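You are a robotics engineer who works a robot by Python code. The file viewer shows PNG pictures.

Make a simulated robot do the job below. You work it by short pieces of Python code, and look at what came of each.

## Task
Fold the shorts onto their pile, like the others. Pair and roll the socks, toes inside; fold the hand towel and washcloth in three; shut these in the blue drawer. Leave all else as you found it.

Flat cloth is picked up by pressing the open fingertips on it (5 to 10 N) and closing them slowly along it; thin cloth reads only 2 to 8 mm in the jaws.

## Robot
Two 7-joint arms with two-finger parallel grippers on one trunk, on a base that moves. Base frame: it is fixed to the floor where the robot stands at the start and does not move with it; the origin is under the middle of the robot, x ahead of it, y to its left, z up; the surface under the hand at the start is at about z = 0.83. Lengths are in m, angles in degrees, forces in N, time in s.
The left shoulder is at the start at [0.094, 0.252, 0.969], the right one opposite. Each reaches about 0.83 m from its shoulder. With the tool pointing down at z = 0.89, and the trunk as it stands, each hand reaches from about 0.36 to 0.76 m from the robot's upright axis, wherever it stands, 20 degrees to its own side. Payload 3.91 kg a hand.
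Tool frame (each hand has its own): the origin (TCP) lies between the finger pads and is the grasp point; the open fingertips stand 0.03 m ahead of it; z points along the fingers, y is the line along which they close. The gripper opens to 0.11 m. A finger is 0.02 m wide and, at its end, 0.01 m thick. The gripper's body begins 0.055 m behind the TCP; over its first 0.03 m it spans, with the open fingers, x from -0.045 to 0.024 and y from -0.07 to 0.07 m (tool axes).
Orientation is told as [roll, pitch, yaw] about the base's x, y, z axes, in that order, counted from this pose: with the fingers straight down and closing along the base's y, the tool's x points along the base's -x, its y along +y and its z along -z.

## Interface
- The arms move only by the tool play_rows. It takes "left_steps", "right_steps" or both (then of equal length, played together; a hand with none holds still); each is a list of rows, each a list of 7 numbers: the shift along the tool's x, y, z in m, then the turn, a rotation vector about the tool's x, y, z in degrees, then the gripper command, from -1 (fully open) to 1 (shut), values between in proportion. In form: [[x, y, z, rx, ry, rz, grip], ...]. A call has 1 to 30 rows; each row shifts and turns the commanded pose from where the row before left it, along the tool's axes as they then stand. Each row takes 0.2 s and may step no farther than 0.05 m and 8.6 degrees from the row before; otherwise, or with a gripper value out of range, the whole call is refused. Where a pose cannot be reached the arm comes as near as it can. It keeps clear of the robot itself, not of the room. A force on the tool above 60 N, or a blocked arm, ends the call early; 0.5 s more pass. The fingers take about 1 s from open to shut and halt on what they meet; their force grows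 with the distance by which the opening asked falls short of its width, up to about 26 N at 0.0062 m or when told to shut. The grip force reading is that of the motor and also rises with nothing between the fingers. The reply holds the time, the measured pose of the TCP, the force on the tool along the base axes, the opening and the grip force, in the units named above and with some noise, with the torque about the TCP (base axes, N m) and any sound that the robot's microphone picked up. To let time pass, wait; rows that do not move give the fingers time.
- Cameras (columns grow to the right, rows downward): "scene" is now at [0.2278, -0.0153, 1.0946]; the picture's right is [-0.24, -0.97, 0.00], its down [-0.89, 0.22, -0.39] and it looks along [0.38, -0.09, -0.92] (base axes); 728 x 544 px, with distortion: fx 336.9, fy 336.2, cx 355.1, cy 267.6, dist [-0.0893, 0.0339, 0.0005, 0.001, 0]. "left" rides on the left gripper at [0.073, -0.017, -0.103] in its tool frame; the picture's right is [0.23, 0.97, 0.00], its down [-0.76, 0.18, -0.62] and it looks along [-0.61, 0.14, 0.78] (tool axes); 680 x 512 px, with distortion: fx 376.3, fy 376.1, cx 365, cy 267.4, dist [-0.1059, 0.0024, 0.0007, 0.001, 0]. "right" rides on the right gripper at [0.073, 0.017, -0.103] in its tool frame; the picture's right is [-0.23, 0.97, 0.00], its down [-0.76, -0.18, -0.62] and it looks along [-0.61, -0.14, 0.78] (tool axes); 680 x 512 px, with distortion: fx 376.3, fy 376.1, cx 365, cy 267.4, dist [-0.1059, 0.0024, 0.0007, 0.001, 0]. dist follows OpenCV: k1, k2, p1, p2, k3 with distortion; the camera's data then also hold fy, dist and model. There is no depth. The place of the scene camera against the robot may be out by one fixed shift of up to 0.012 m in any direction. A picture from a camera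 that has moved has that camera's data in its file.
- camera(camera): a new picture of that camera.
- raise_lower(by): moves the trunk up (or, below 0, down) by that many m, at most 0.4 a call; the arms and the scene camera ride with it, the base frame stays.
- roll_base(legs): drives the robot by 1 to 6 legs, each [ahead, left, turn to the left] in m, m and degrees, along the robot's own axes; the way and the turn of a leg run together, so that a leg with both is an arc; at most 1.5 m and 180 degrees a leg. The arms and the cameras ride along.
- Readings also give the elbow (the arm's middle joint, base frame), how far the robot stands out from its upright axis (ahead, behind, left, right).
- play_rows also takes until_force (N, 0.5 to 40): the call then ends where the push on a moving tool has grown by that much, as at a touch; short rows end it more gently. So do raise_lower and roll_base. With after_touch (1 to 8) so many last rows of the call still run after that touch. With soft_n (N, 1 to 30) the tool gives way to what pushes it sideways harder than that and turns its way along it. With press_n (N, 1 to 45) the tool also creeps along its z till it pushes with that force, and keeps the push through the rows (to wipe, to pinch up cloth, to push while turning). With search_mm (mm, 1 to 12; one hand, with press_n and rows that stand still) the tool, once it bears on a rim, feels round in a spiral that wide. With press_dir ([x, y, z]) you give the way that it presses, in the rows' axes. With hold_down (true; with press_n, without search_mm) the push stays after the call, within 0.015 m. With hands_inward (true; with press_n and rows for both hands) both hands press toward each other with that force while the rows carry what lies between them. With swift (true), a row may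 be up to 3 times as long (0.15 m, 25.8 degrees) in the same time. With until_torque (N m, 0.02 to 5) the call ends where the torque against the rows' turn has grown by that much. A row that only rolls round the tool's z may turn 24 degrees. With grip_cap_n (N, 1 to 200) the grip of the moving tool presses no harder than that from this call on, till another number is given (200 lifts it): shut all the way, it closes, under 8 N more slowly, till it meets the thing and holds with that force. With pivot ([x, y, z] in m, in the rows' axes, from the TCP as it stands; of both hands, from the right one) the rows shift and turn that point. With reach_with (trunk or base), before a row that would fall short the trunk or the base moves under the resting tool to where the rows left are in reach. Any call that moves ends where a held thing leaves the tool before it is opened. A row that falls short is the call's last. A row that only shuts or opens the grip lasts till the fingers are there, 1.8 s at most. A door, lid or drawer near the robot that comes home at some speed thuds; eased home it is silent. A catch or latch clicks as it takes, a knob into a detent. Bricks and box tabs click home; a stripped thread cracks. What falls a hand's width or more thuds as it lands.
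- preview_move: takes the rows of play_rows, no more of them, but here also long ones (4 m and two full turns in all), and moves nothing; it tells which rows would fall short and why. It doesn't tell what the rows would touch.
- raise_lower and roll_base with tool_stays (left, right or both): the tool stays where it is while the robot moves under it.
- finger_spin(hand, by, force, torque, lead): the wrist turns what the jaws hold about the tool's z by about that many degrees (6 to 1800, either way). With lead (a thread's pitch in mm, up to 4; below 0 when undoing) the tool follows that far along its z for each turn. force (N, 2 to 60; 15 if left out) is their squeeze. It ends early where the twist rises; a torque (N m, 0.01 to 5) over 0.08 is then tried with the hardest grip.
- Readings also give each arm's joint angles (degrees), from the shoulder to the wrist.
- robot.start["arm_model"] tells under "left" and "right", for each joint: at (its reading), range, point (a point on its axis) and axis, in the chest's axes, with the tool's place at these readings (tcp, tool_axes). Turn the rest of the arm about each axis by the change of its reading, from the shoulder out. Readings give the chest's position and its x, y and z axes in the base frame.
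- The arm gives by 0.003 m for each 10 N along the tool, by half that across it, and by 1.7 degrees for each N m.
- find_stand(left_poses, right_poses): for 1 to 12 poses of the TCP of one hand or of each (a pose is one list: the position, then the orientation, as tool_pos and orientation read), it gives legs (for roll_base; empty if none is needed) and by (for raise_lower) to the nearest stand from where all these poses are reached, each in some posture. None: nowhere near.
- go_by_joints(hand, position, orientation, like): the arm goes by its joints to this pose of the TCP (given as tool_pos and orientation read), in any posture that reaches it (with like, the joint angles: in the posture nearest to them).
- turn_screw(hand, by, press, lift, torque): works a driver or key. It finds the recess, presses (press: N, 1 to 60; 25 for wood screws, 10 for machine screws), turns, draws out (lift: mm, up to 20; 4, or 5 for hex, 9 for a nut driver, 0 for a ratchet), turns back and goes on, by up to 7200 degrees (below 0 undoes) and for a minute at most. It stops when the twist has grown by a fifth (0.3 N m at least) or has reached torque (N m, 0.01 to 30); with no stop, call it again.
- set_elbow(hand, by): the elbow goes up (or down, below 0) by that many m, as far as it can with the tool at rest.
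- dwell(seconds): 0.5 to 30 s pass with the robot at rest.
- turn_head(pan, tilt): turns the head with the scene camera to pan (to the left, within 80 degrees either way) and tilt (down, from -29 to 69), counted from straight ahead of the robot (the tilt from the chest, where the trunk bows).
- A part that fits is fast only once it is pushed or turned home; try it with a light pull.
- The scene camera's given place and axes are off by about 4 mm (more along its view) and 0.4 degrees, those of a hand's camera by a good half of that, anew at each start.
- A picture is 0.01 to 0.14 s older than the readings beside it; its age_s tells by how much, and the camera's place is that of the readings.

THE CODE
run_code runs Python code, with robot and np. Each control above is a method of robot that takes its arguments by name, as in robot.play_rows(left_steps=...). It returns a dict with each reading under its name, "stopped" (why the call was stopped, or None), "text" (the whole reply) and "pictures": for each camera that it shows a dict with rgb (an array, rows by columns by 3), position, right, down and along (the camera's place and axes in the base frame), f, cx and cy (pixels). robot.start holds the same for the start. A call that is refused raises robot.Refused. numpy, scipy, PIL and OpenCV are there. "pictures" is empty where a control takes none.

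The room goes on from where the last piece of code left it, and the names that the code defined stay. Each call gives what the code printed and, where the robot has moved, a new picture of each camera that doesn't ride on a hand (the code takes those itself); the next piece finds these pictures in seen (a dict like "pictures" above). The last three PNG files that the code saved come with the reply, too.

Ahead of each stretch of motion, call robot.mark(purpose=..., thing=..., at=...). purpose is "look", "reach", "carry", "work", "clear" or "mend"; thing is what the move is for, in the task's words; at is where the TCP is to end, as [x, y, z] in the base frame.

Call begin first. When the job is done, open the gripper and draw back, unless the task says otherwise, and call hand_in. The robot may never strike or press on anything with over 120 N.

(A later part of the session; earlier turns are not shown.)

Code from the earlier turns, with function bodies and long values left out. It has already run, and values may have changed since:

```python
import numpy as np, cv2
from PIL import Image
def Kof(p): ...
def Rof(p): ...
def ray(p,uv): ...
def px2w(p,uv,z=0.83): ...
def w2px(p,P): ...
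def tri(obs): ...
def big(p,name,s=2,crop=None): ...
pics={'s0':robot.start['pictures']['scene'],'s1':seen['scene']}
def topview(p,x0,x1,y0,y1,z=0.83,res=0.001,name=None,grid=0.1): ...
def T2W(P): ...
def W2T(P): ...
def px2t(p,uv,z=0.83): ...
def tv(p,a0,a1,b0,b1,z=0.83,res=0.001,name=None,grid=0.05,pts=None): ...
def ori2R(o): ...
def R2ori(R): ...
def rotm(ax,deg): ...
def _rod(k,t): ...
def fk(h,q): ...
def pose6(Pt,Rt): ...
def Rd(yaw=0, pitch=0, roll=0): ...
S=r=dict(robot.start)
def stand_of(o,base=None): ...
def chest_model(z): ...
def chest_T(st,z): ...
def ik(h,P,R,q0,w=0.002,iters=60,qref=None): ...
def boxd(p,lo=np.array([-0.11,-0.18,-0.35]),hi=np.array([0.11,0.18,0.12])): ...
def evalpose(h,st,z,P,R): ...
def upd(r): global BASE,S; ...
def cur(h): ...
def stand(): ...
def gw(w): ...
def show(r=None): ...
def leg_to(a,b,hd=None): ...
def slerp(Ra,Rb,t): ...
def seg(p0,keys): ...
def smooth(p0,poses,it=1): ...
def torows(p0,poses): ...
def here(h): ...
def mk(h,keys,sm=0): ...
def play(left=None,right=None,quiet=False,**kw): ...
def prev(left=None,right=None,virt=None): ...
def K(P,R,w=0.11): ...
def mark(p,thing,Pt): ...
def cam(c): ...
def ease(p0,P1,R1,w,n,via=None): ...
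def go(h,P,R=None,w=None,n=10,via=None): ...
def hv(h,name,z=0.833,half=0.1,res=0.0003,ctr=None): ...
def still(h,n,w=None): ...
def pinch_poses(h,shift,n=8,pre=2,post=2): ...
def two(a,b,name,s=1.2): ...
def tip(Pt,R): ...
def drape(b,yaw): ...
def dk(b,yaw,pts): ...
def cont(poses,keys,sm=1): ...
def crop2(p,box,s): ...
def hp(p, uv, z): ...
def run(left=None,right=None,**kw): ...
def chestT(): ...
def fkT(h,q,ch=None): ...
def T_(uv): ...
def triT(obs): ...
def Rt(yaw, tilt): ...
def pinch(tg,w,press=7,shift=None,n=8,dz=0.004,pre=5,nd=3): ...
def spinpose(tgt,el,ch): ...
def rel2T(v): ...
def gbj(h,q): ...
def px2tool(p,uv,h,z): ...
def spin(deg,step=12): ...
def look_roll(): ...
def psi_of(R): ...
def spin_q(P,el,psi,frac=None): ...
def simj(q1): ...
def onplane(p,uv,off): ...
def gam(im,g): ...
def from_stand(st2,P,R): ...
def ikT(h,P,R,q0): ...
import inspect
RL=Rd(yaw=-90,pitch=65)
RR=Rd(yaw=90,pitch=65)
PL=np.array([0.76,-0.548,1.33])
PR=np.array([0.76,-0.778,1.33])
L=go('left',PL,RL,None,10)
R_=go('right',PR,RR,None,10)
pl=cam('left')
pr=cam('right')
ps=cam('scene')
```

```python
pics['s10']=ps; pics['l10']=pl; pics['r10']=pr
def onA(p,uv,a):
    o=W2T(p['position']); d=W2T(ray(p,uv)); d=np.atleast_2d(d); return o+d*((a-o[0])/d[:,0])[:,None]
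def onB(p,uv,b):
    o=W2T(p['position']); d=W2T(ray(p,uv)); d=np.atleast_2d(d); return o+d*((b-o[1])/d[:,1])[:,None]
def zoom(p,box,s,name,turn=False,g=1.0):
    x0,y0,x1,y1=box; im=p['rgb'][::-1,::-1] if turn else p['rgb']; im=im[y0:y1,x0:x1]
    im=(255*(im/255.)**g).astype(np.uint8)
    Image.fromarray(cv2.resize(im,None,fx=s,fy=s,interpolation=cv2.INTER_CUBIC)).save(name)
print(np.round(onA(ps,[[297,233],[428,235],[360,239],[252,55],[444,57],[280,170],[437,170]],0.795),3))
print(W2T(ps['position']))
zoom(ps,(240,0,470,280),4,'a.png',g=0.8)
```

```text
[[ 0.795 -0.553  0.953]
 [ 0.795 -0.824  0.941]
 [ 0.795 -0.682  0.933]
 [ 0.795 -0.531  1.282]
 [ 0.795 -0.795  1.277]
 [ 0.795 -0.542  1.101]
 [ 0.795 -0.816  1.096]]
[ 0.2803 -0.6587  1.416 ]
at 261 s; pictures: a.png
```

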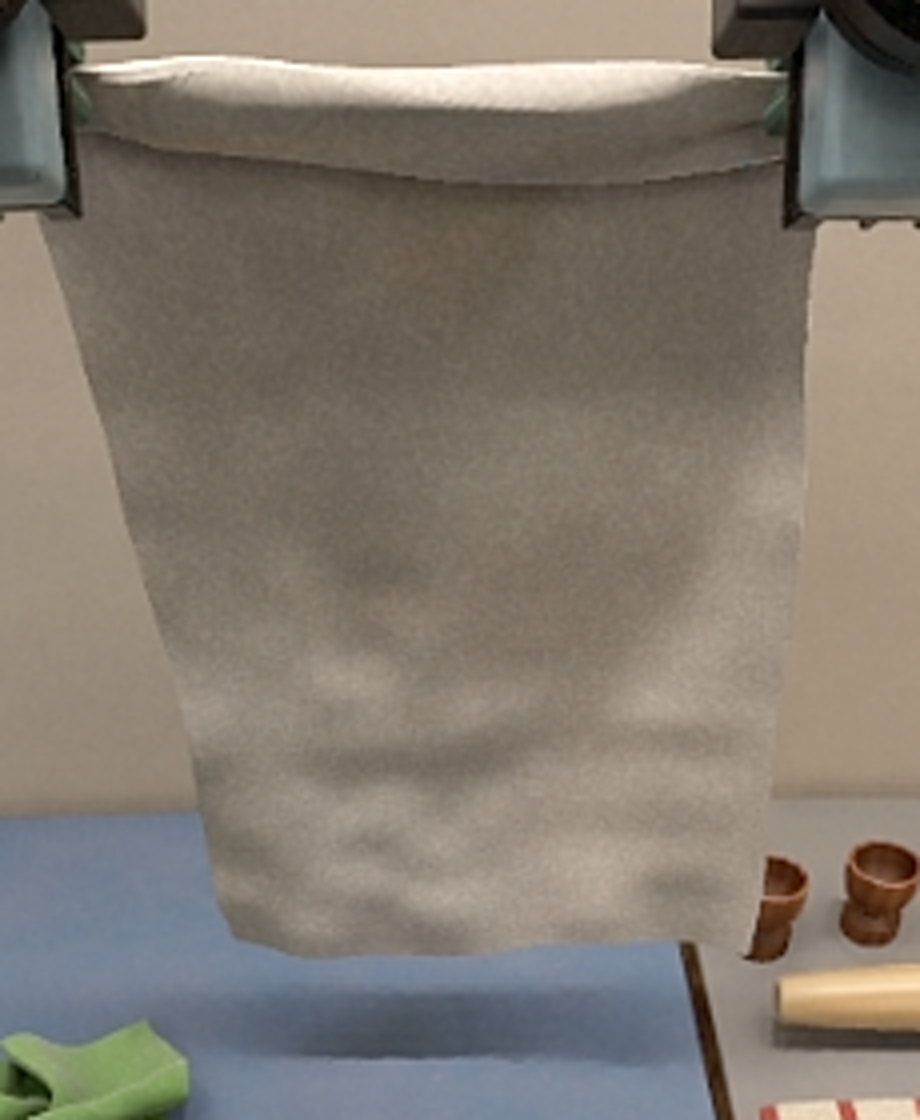

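```python
def tipk(b,yaw,pts,w=0): return [(tip([a,b,z],Rd(yaw=yaw,pitch=p)),Rd(yaw=yaw,pitch=p),w,n) for a,z,p,n in pts]
def vprev(keysL,keysR,virt,dz=0):
    f=lambda ks: None if ks is None else [(np.array(k[0])+[0,0,dz],k[1],1.0) for k in ks]
    return prev(f(keysL),f(keysR),virt=virt)
bc=0.115; hw=0.1155
for sa,dz in [(-0.04,0.0),(-0.02,0.11),(0.0,0.11),(0.03,0.11),(0.0,0.06)]:
    an=0.39
    pts=[(an-0.01,1.235,65,1),(an+0.02,1.19,58,1),(an+0.1,1.12,45,1),(an+0.2,1.02,28,1),(an+0.31,0.92,12,1),(an+0.25,0.9,10,1),(an+0.196,0.84,0,1),(an+0.02,0.835,0,1)]
    print(sa,dz,vprev(tipk(bc+hw,-90,pts),tipk(bc-hw,90,pts),(sa,bc,0),dz)[:600]); print()
```

```text
-0.04 0.0 left hand would fall short: row 5, 6, 7 (row 5: the arm is stretched; short by 0.053 m and 6.0 degrees; another posture of the arm reaches the last pose; with reach_with the robot looks for a place from which the rows are in reach)
right hand would fall short: row 5, 6, 7 (row 5: the arm is stretched; short by 0.052 m and 5.0 degrees; another posture of the arm reaches the last pose; with reach_with the robot looks for a place from which the rows are in reach)

-0.02 0.11 left hand would fall short: row 5, 6 (row 5: the arm is stretched; short by 0.03 m and 3.0 degrees; another posture of the arm reaches the last pose; with reach_with the robot looks for a place from which the rows are in reach)
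right hand would fall short: row 5, 6 (row 5: the arm is stretched; short by 0.029 m and 3.0 degrees; another posture of the arm reaches the last pose; with reach_with the robot looks for a place from which the rows are in reach)

0.0 0.11 left hand would fall short: row 5 (row 5: the arm is stretched; short by 0.011 m and 1.0 degrees; another posture of the arm reaches the last pose; with reach_with the robot looks for a place from which the rows are in reach)
right hand would fall short: row 5 (row 5: the arm is stretched; short by 0.011 m and 1.0 degrees; another posture of the arm reaches the last pose; with reach_with the robot looks for a place from which the rows are in reach)

0.03 0.11 left hand would fall short: row 1 (row 1: the arm would meet the robot's body; short by 0.023 m and 0.0 degrees; another posture of the arm reaches the last pose; with reach_with the robot looks for a place from which the rows are in reach)
right hand would fall short: row 1 (row 1: the arm would meet the robot's body; short by 0.019 m and 0.0 degrees; another posture of the arm reaches the last pose; with reach_with the robot looks for a place from which the rows are in reach)

0.0 0.06 left hand would fall short: row 5 (row 5: the arm is stretched; short by 0.013 m and 1.0 degrees; another posture of the arm reaches the last pose; with reach_with the robot looks for a place from which the rows are in reach)
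right hand would fall short: row 5 (row 5: the arm is stretched; short by 0.013 m and 1.0 degrees; another posture of the arm reaches the last pose; with reach_with the robot looks for a place from which the rows are in reach)
at 263 s; pictures: scene
```

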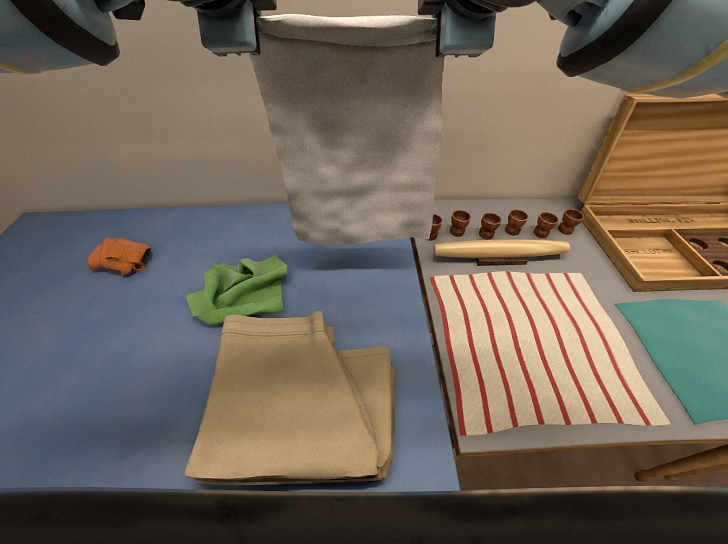

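```python
ims=[pics[k]['rgb'] for k in ['s0','s1','s2','s3']]
Image.fromarray(np.vstack([np.hstack(ims[:2]),np.hstack(ims[2:])])).save('a.png')
for k in ['s0','s1','s2','s3','s4','s5','s6','s7','s8']: print(k,np.round(W2T(pics[k]['position']),2),np.round(W2T(pics[k]['along']),2))
print(S['text'])
```

```text
s0 [ 0.2  -0.11  1.09] [ 0.31 -0.24 -0.92]
s1 [ 0.25 -0.11  1.19] [ 0.89 -0.41 -0.18]
s2 [ 0.11 -0.05  1.42] [ 0.61 -0.28 -0.74]
s3 [0.29 0.16 1.3 ] [ 0.61 -0.28 -0.74]
s4 [ 0.29 -0.08  1.3 ] [ 0.6  -0.29 -0.74]
s5 [ 0.15 -0.57  1.3 ] [ 0.67  0.   -0.74]
s6 [ 0.15 -0.57  1.3 ] [ 0.67  0.   -0.74]
s7 [ 0.15 -0.57  1.3 ] [ 0.67  0.   -0.74]
s8 [ 0.38 -0.27  1.3 ] [ 0.62 -0.24 -0.74]
t: 259.6
left_tool_pos: [0.9199, -0.1806, 1.3302]
left_orientation: [64.9, 0.3, -65.3]
left_wrist_force: [-0.4, -0.8, 0.0]
left_moment: [-0.03, 0.07, 0.0]
left_finger_gap: 0.0041
left_finger_force: 26.2
left_joint angles: [121.5, 30.2, -87.6, 99.2, 47.6, -78.5, -16.5]
left_elbow: [0.54, -0.0489, 1.3509]
right_tool_pos: [1.0155, -0.3912, 1.3306]
right_orientation: [-65.1, -0.2, 114.7]
right_wrist_force: [0.0, 0.2, 0.2]
right_moment: [-0.04, 0.09, 0.01]
right_finger_gap: 0.0054
right_finger_force: 16.5
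right_joint angles: [112.7, 28.3, -76.3, 98.0, 42.7, -81.4, -23.4]
right_elbow: [0.8622, -0.7558, 1.3128]
left joints allow a turn about the tool's z of: [180.0, -250.0]
right joints allow a turn about the tool's z of: [250.0, -180.0]
trunk travel left (down, up): [-0.498, 0.017]
robot x, y, heading: [0.4225, -0.527, 23.3]
stands out: [0.64, 0.28, 0.46, 0.45]
chest position: [0.4169, -0.5298, 1.2489]
chest axes: [[0.9009, 0.3878, -0.195], [-0.3954, 0.9185, 0.0], [0.1791, 0.0771, 0.9808]]
head pan, tilt: [-0.1, 48.0]
at 263 s; pictures: a.png
```

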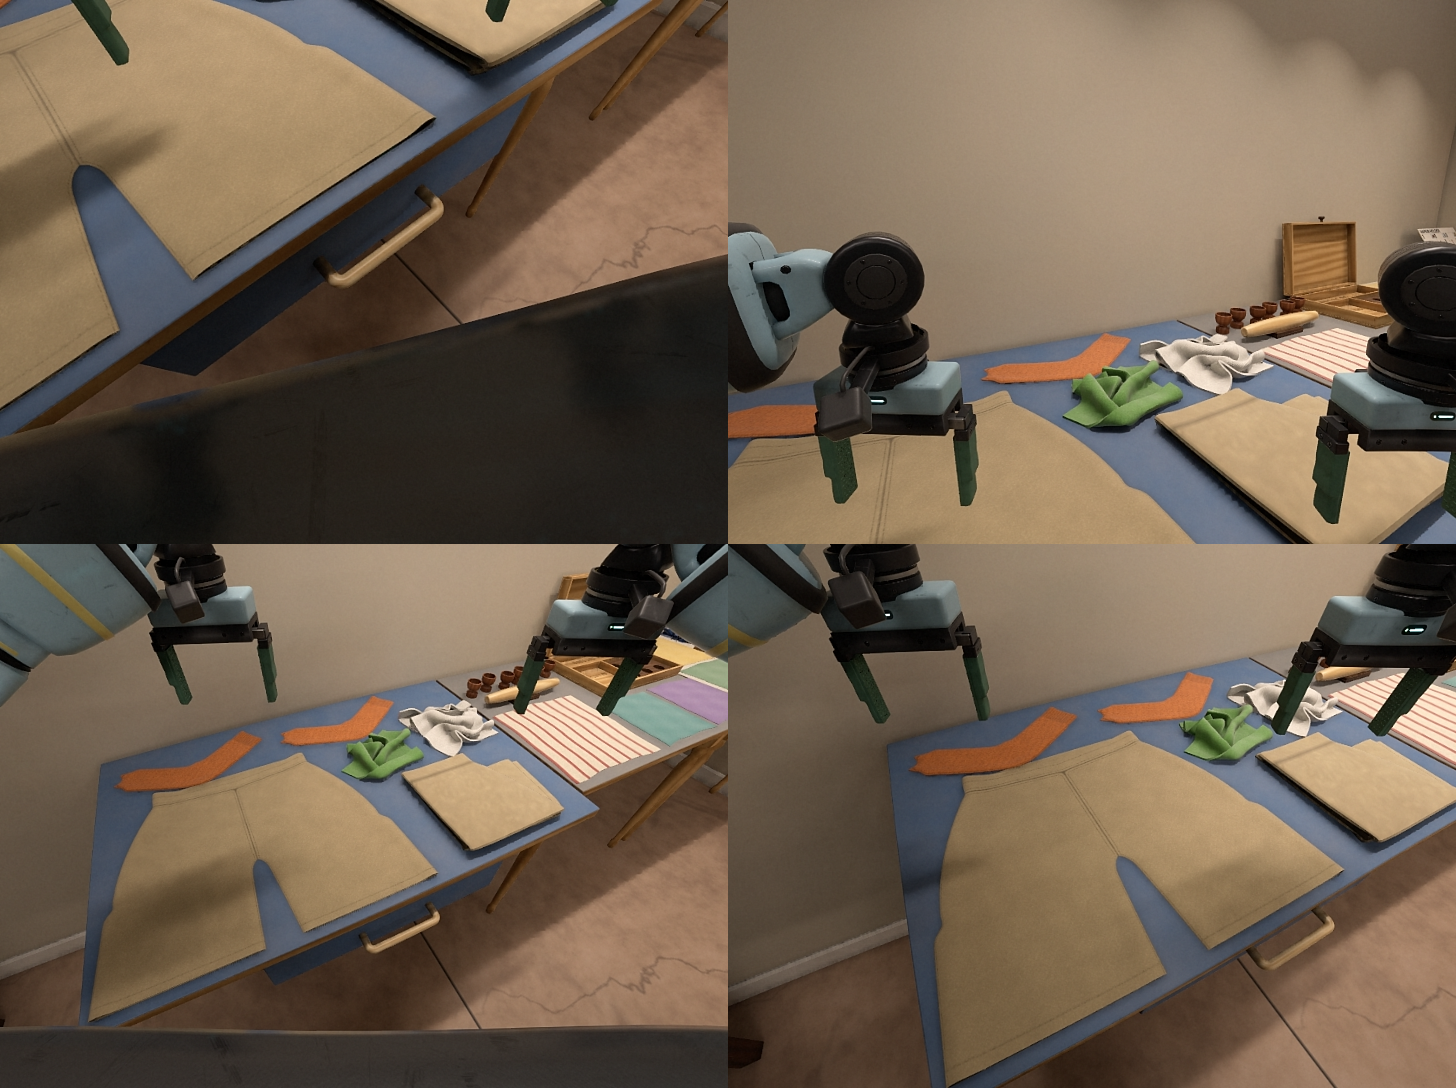

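```python
bc=0.115
mark('carry','hand towel',[0.61,bc+0.115,1.33])
upd(robot.roll_base(legs=[leg_to(0.012,bc,0)])); show()
ps=cam('scene'); print(np.round(onA(ps,[[297,233],[428,235]],cur('left')[0][0]+0.035),3))
```

```text
L P [0.6129 0.2328 1.3301] z [ 0.91  0.02 -0.42] y [0.42 0.   0.91] F [-0.9 -0.5  0.1] gap 0.0041 gf 25.4 q [122  30 -88  99  48 -78 -16] elb [0.32 0.51 1.35]
R P [0.6149 0.0017 1.3305] z [ 0.91  0.02 -0.42] y [-0.42 -0.   -0.91] F [-0.2 -0.2 -0.6] gap 0.0054 gf 16.4 q [113  28 -76  98  43 -81 -23] elb [ 0.33 -0.27  1.31]
t 270.3 stand [ 0.017  0.117 -0.5  ] chest z 1.2488 []
[[ 0.648  0.23   0.953]
 [ 0.648 -0.04   0.945]]
at 271 s; pictures: scene
```

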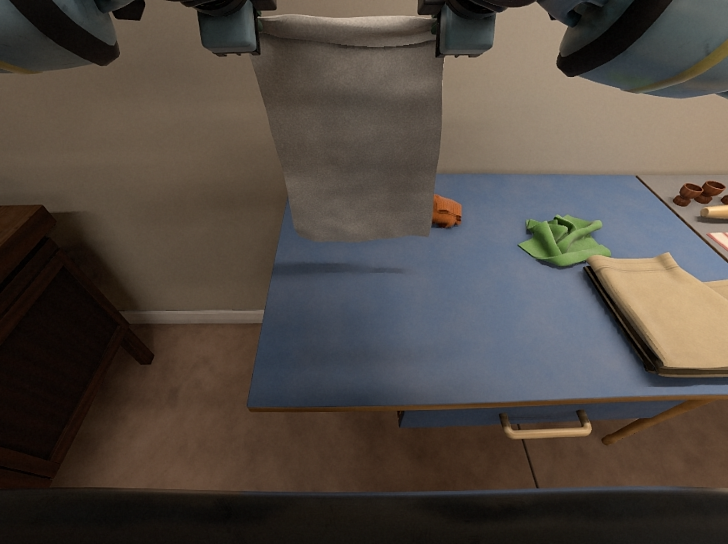

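```python
pics['s11']=cam('scene')
bL,bR=bc+0.117,bc-0.113
RL=Rd(yaw=-90,pitch=62); RR=Rd(yaw=90,pitch=62)
PL=tip([0.392,bL,1.335],RL); PR=tip([0.392,bR,1.323],RR)
mark('carry','hand towel',PL-[0,0,0.09])
run(go('left',PL,RL,None,12),go('right',PR,RR,None,12),quiet=True)
upd(robot.raise_lower(by=-0.09)); show()
pl=cam('left'); pr=cam('right'); two(pl,pr,'h.png')
```

```text
L P [0.3657 0.2328 1.3466] z [ 0.88  0.   -0.47] y [0.47 0.   0.88] F [-0.8 -0.2  0.4] gap 0.0041 gf 26.0 q [ 141   36  -81  138   75 -101   10] elb [0.25 0.54 1.43]
R P [0.3659 0.0027 1.3341] z [ 0.88  0.   -0.47] y [-0.47 -0.   -0.88] F [-0.2 -0.4  0. ] gap 0.0054 gf 16.3 q [ 139   34  -81  139   72 -101   11] elb [ 0.26 -0.3   1.43]
t 274.8 stand [ 0.017  0.118 -0.5  ] chest z 1.2488 ["left hand out of reach, approached as far as the arm can: row 1 (row 1: the arm would meet the robot's body; short by 0.088 m and 0.0 degrees)"]
at 276 s; pictures: scene, h.png
```

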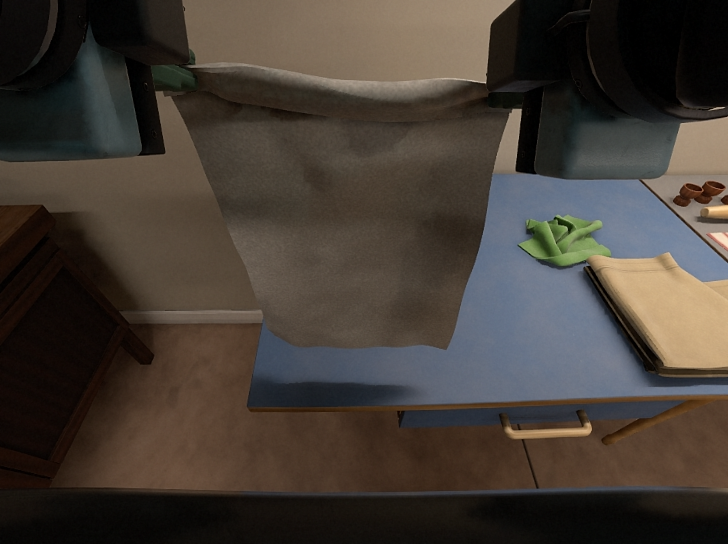

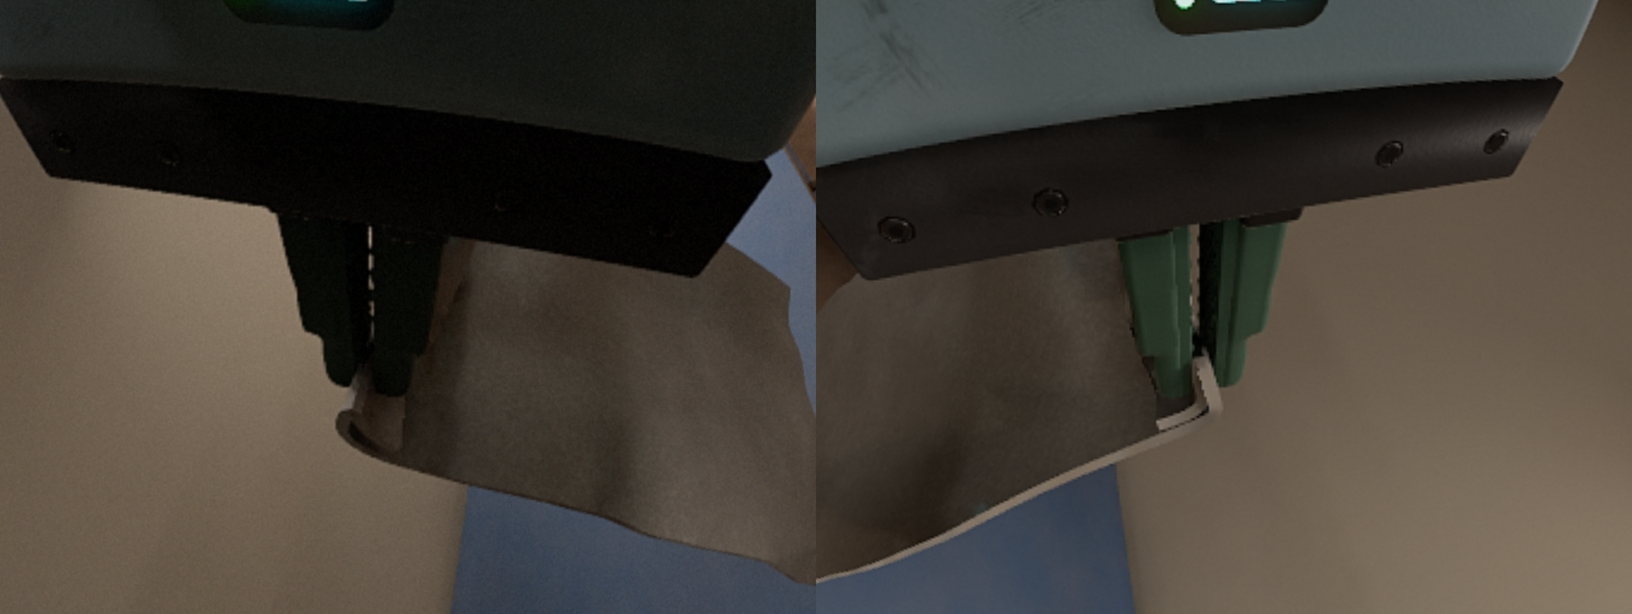

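```python
ps=cam('scene'); zoom(ps,(230,280,480,420),5,'a.png',g=0.8)
print(np.round(onA(ps,[[267,331],[296,346],[360,347],[446,349]],0.40),3))
an=0.395
pts=[(an,1.23,55,1),(an+0.02,1.19,52,1),(an+0.1,1.12,45,1),(an+0.2,1.02,32,1),(an+0.25,0.97,28,1),(an+0.31,0.92,25,1),(an+0.25,0.9,15,1),(an+0.196,0.84,0,1),(an+0.02,0.835,0,1)]
print(vprev(tipk(bL,-90,pts),tipk(bR,90,pts),None,0))
```

```text
[[ 0.4    0.245  0.98 ]
 [ 0.4    0.208  0.934]
 [ 0.4    0.105  0.93 ]
 [ 0.4   -0.036  0.919]]
left hand would fall short: row 1 (row 1: joint 4 at its end (1 is at the shoulder); short by 0.012 m and 1.0 degrees; another posture of the arm reaches the last pose; with reach_with the robot looks for a place from which the rows are in reach)
at 278 s; pictures: scene, a.png
```

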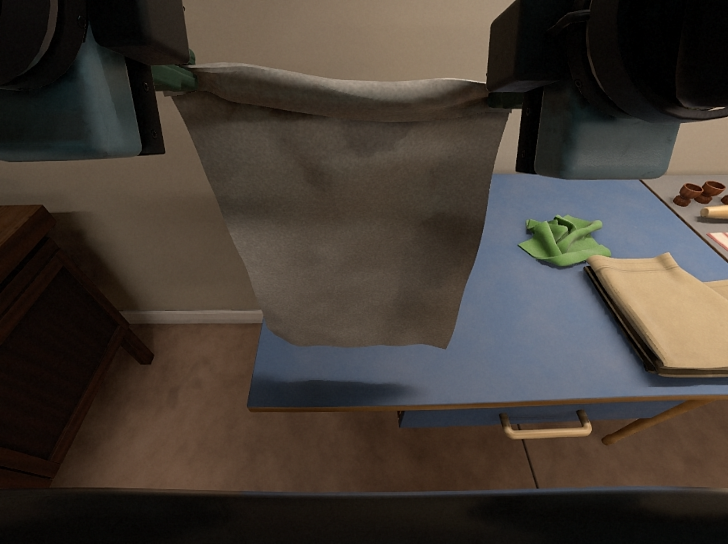

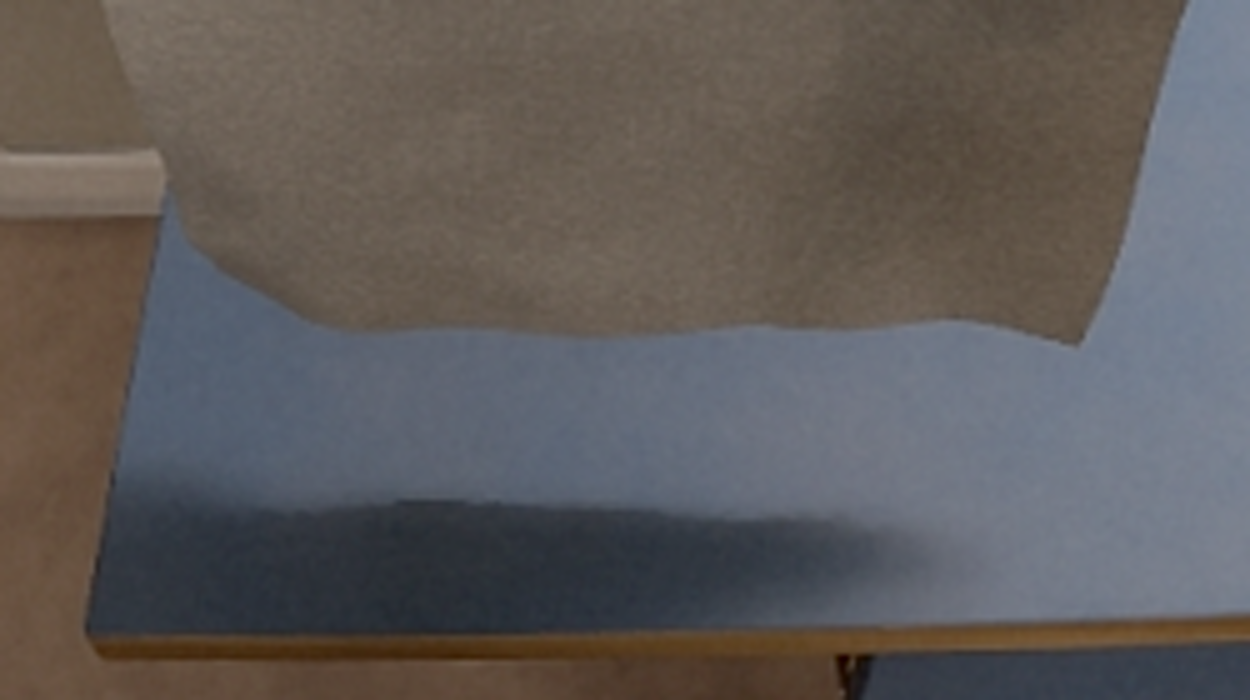

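```python
pl=cam('left'); pr=cam('right')
two({'rgb':gam(pl['rgb'],0.55)} if False else {'rgb':(255*(pl['rgb']/255.)**0.55).astype(np.uint8)},{'rgb':(255*(pr['rgb']/255.)**0.6).astype(np.uint8)},'h.png')
zoom(pics['l10'],(480,150,680,512),3,'a.png',turn=True,g=0.7)
for uv in [(400,390),(500,425),(600,455),(640,468),(678,485)]:
    print(uv,np.round(onB(pl,[T_(uv)],0.248),3))
```

```text
(400, 390) [[0.403 0.248 1.279]]
(500, 425) [[0.397 0.248 1.222]]
(600, 455) [[0.388 0.248 1.147]]
(640, 468) [[0.387 0.248 1.098]]
(678, 485) [[0.397 0.248 0.992]]
at 278 s; pictures: h.png, a.png
```

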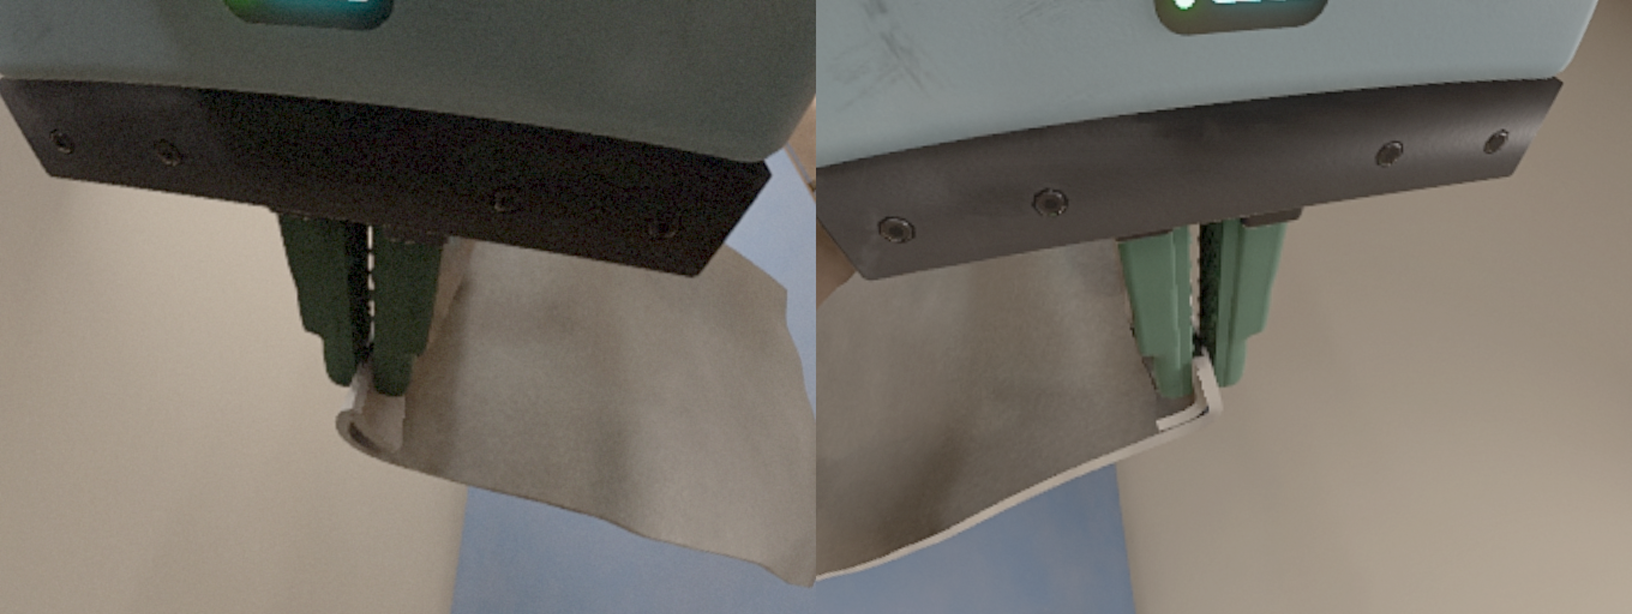

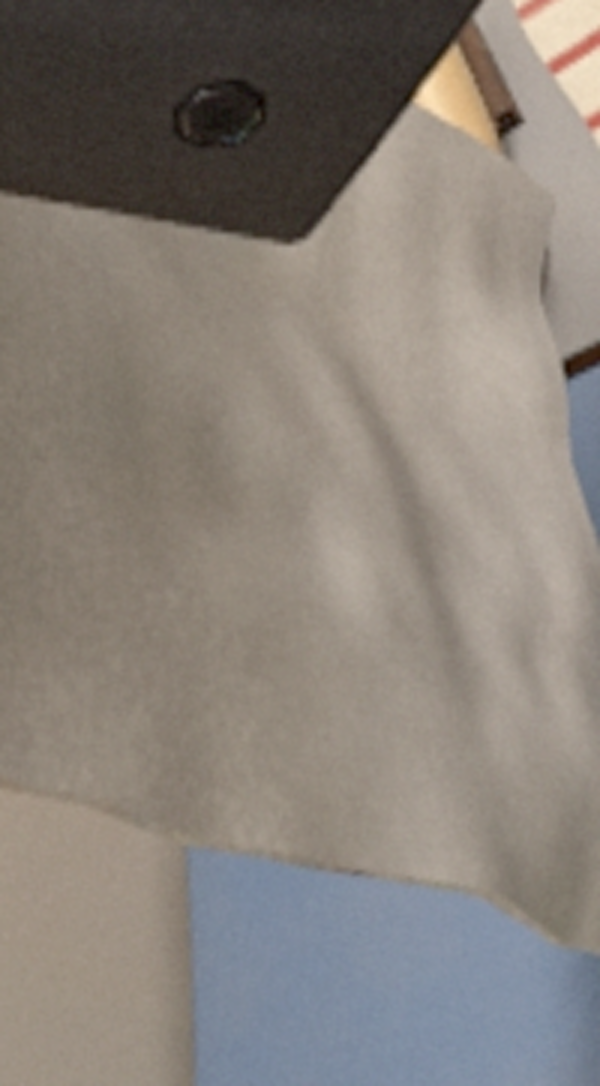

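```python
print(triT([(ps,(446,349)),(pl,T_((656,242)))]))
def path2(pts,off=(0,0,-0.012),sm=1):
    L=mk('left',tipk(bL,-90,pts),sm); R_=mk('right',[(k[0]+np.array(off),)+k[1:] for k in tipk(bR,90,pts)],sm); return L,R_
for a0,p0_ in [(0.392,52),(0.385,46),(0.38,42),(0.39,46)]:
    L,R_=path2([(a0,1.245,p0_,5),(a0+0.025,1.22,p0_-2,2),(a0+0.085,1.17,p0_-6,4)])
    print(a0,p0_,prev(L,R_)[:400])
```

```text
(array([ 0.3838, -0.0269,  0.9428]), [array([-0.9,  2.1]), array([3.2, 0.7])])
0.392 52 every row is in reach
0.385 46 every row is in reach
0.38 42 every row is in reach
0.39 46 every row is in reach
at 278 s; pictures: scene
```

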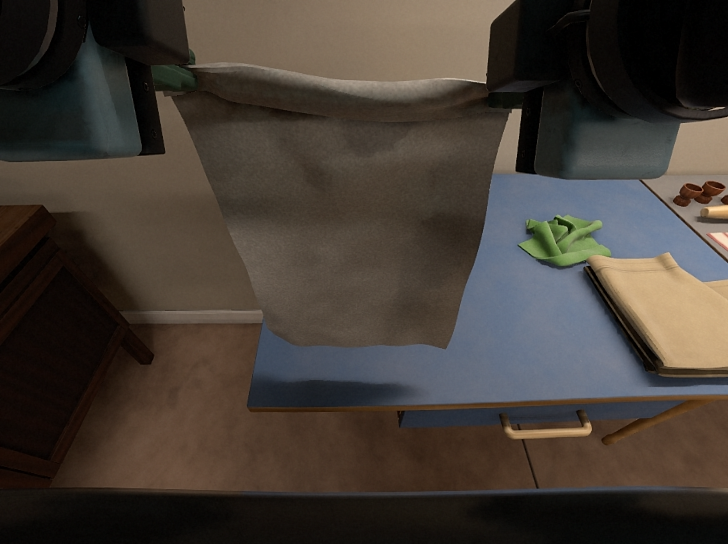

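```python
L,R_=path2([(0.378,1.235,42,6),(0.402,1.212,41,1),(0.47,1.158,37,3)],sm=1)
mark('work','hand towel',L[-1][0])
run(L,R_)
ps=cam('scene'); zoom(ps,(220,280,480,430),5,'a.png',g=0.8)
```

```text
L P [0.4509 0.2319 1.1831] z [ 0.6  0.  -0.8] y [ 0.8 -0.   0.6] F [-0.6 -0.1  0.2] gap 0.0041 gf 25.6 q [121  36 -93 126  71 -88   1] elb [0.31 0.54 1.34]
R P [0.4509 0.0021 1.171 ] z [ 0.6  0.  -0.8] y [-0.8  0.  -0.6] F [-0.3 -0.5  0.6] gap 0.0054 gf 15.7 q [119  35 -93 126  69 -88   1] elb [ 0.31 -0.31  1.33]
t 281.0 stand [ 0.017  0.118 -0.5  ] chest z 1.2471 ["left joints allow a turn about the tool's z of: [180.0, -180.0]", "right joints allow a turn about the tool's z of: [180.0, -180.0]"]
at 282 s; pictures: scene, a.png
```

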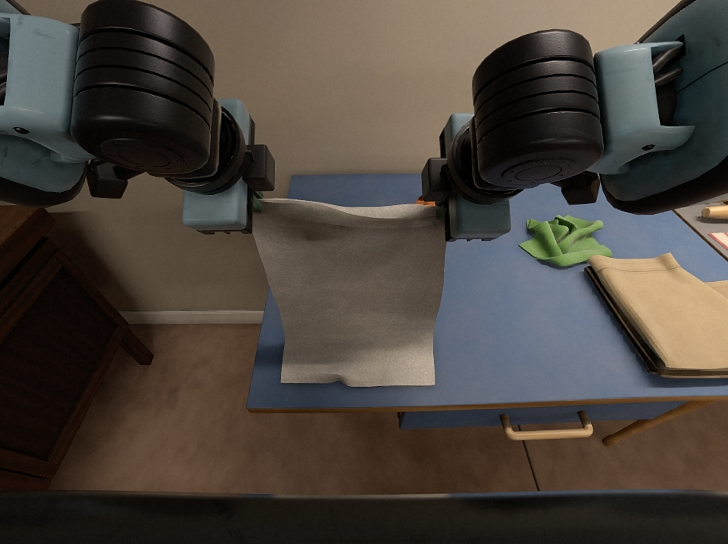

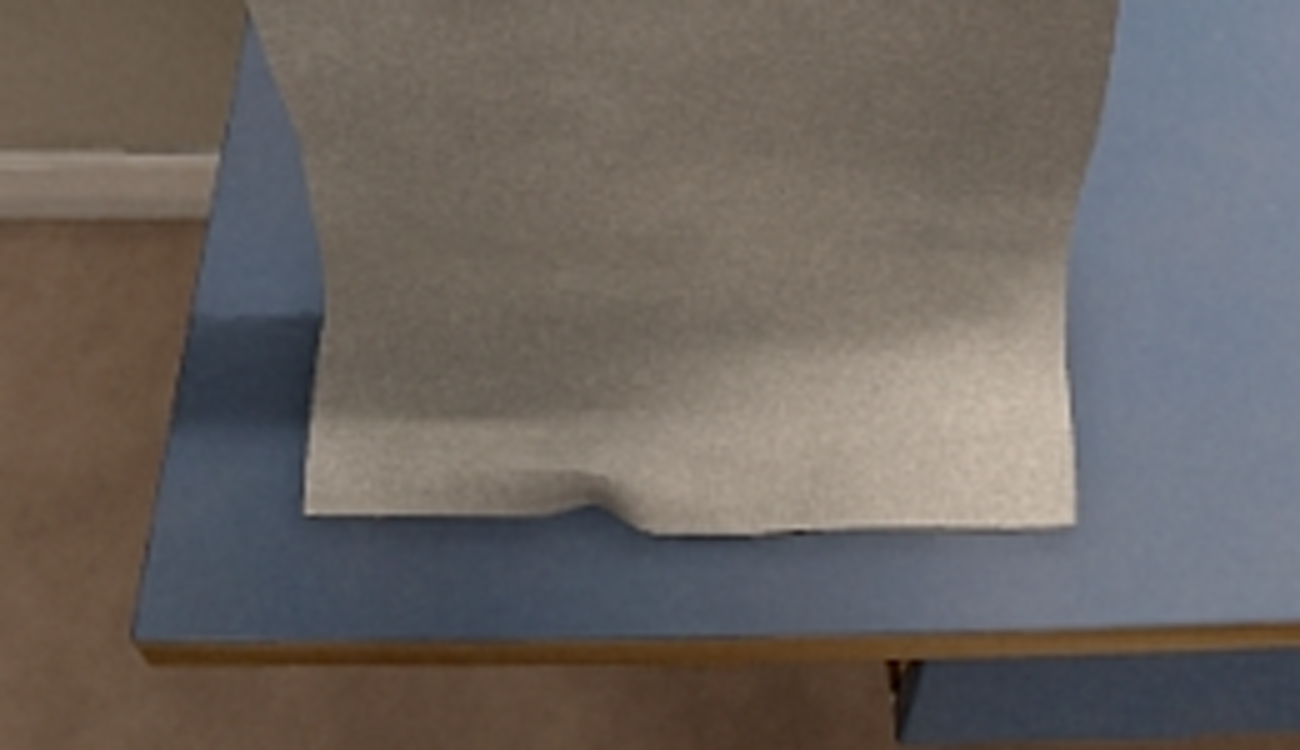

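```python
pl=cam('left'); pr=cam('right')
two({'rgb':(255*(pl['rgb']/255.)**0.7).astype(np.uint8)},{'rgb':(255*(pr['rgb']/255.)**0.7).astype(np.uint8)},'h.png')
tv(ps,0.33,0.55,-0.06,0.32,z=0.833,res=0.0004,name='a.png',grid=0.02)
print(np.round(px2t(ps,[[281,383],[330,383],[350,387],[435,385]],0.833),3))
```

```text
[[ 0.383  0.246  0.833]
 [ 0.383  0.158  0.833]
 [ 0.375  0.122  0.833]
 [ 0.376 -0.029  0.833]]
at 283 s; pictures: h.png, a.png
```

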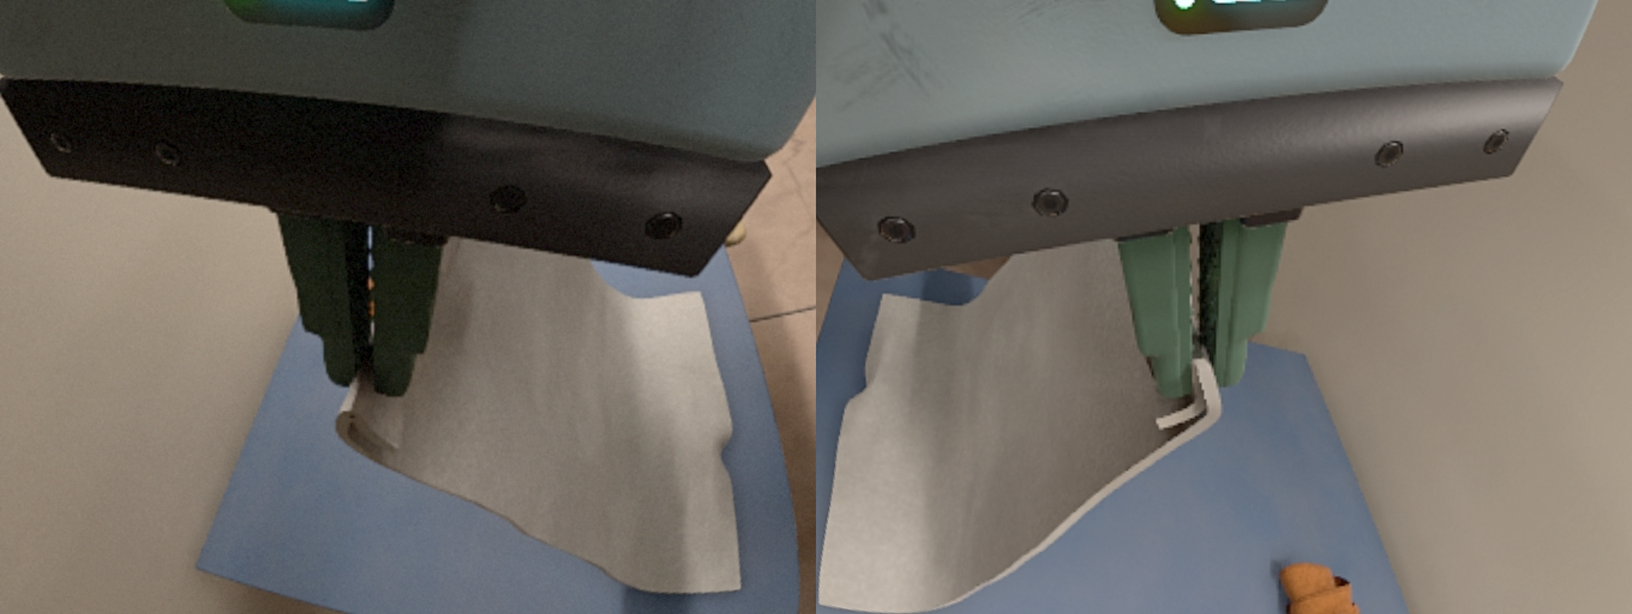

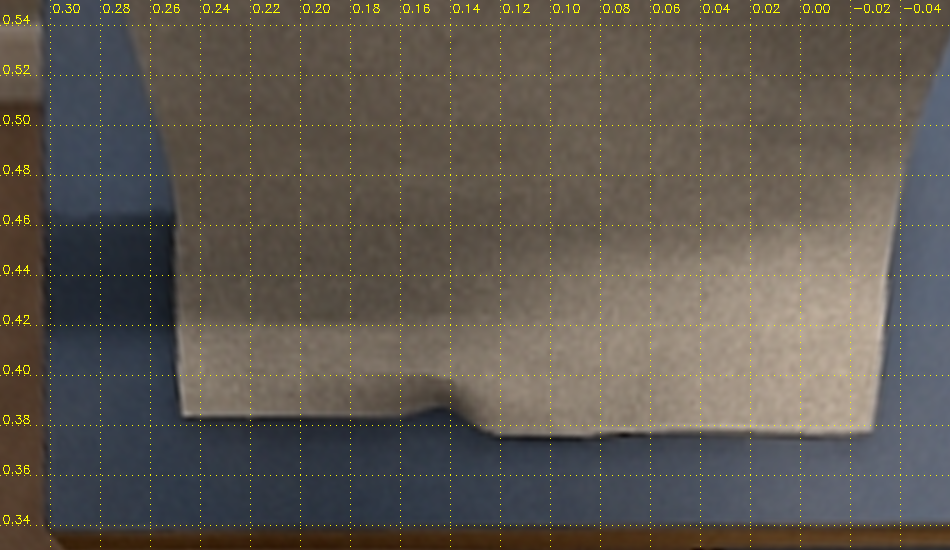

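```python
ptsL=[(0.58,1.043,31,4),(0.692,0.928,24,4),(0.675,0.918,20,1),(0.645,0.905,14,2),(0.605,0.878,6,2),(0.575,0.850,0,2)]
ptsR=[(0.58,1.031,31,4),(0.692,0.916,24,4),(0.678,0.908,20,1),(0.652,0.897,14,2),(0.616,0.874,6,2),(0.587,0.850,0,2)]
L=mk('left',tipk(bL,-90,ptsL),1); R_=mk('right',tipk(bR,90,ptsR),1)
mark('work','hand towel',L[-1][0])
run(L,R_)
pl=cam('left'); pr=cam('right')
two({'rgb':(255*(pl['rgb']/255.)**0.7).astype(np.uint8)},{'rgb':(255*(pr['rgb']/255.)**0.7).astype(np.uint8)},'h.png')
ps=cam('scene'); tv(ps,0.33,0.75,-0.12,0.34,z=0.836,res=0.0005,name='a.png',grid=0.02)
```

```text
L P [0.574  0.2302 0.8788] z [-0. -0. -1.] y [ 1. -0. -0.] F [ 0.8 -0.2  1.3] gap 0.0041 gf 26.5 q [ 88  16 -98  60  84 -73 -43] elb [0.35 0.43 1.16]
R P [0.5879 0.0021 0.88  ] z [ 0.01  0.   -1.  ] y [-1.    0.   -0.01] F [ 0.5 -0.1  2.3] gap 0.0054 gf 16.2 q [ 87  12 -97  54  84 -74 -47] elb [ 0.35 -0.18  1.16]
t 286.6 stand [ 0.017  0.118 -0.5  ] chest z 1.2472 ["left joints allow a turn about the tool's z of: [120.0, -210.0]", "right joints allow a turn about the tool's z of: [220.0, -120.0]"]
at 287 s; pictures: scene, h.png, a.png
```

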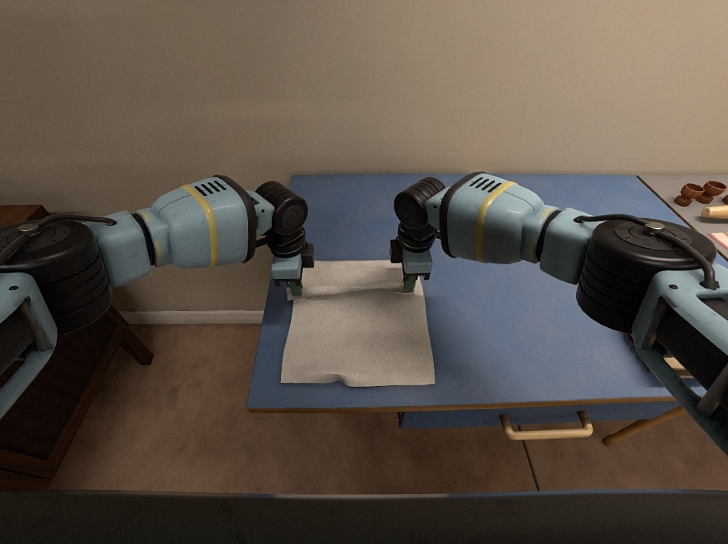

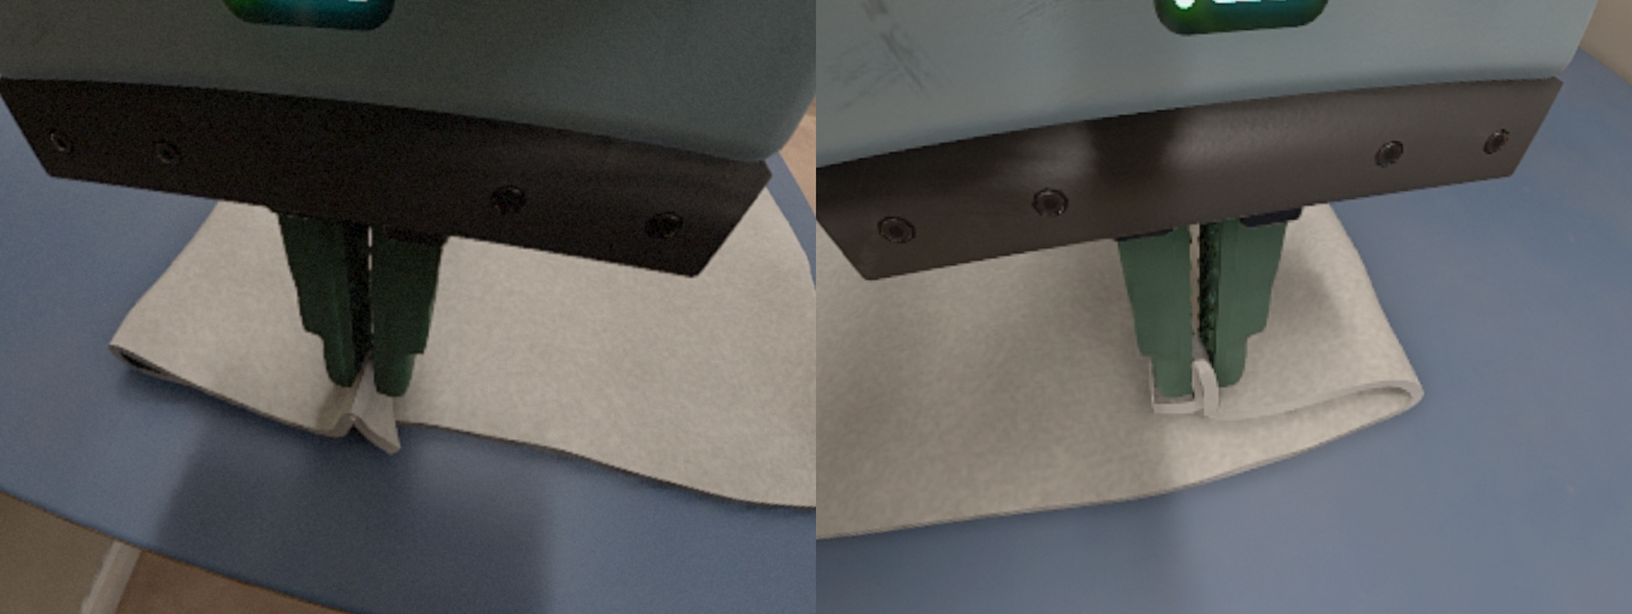

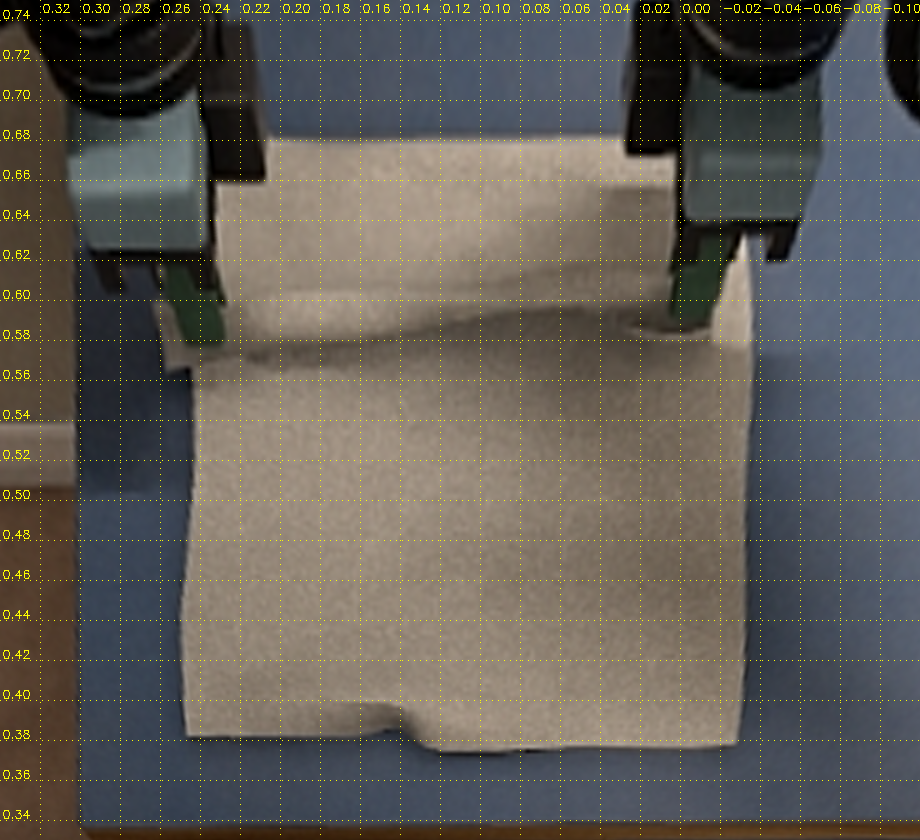

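```python
zoom(ps,(275,245,445,325),8,'a.png',g=0.9)
zoom(pl,(230,180,480,400),4,'b.png',turn=True,g=0.8)
zoom(pr,(200,180,450,400),4,'c.png',turn=True,g=0.8)
print(np.round(px2t(pl,[T_((92,290)),T_((333,376)),T_((340,352)),T_((678,422))],0.84),3))
print(np.round(px2t(pr,[T_((505,330)),T_((300,410)),T_((0,450))],0.836),3))
```

```text
[[0.675 0.243 0.84 ]
 [0.561 0.255 0.84 ]
 [0.561 0.245 0.84 ]
 [0.419 0.25  0.84 ]]
[[ 0.669 -0.022  0.836]
 [ 0.575 -0.033  0.836]
 [ 0.458 -0.027  0.836]]
at 287 s; pictures: a.png, b.png, c.png
```

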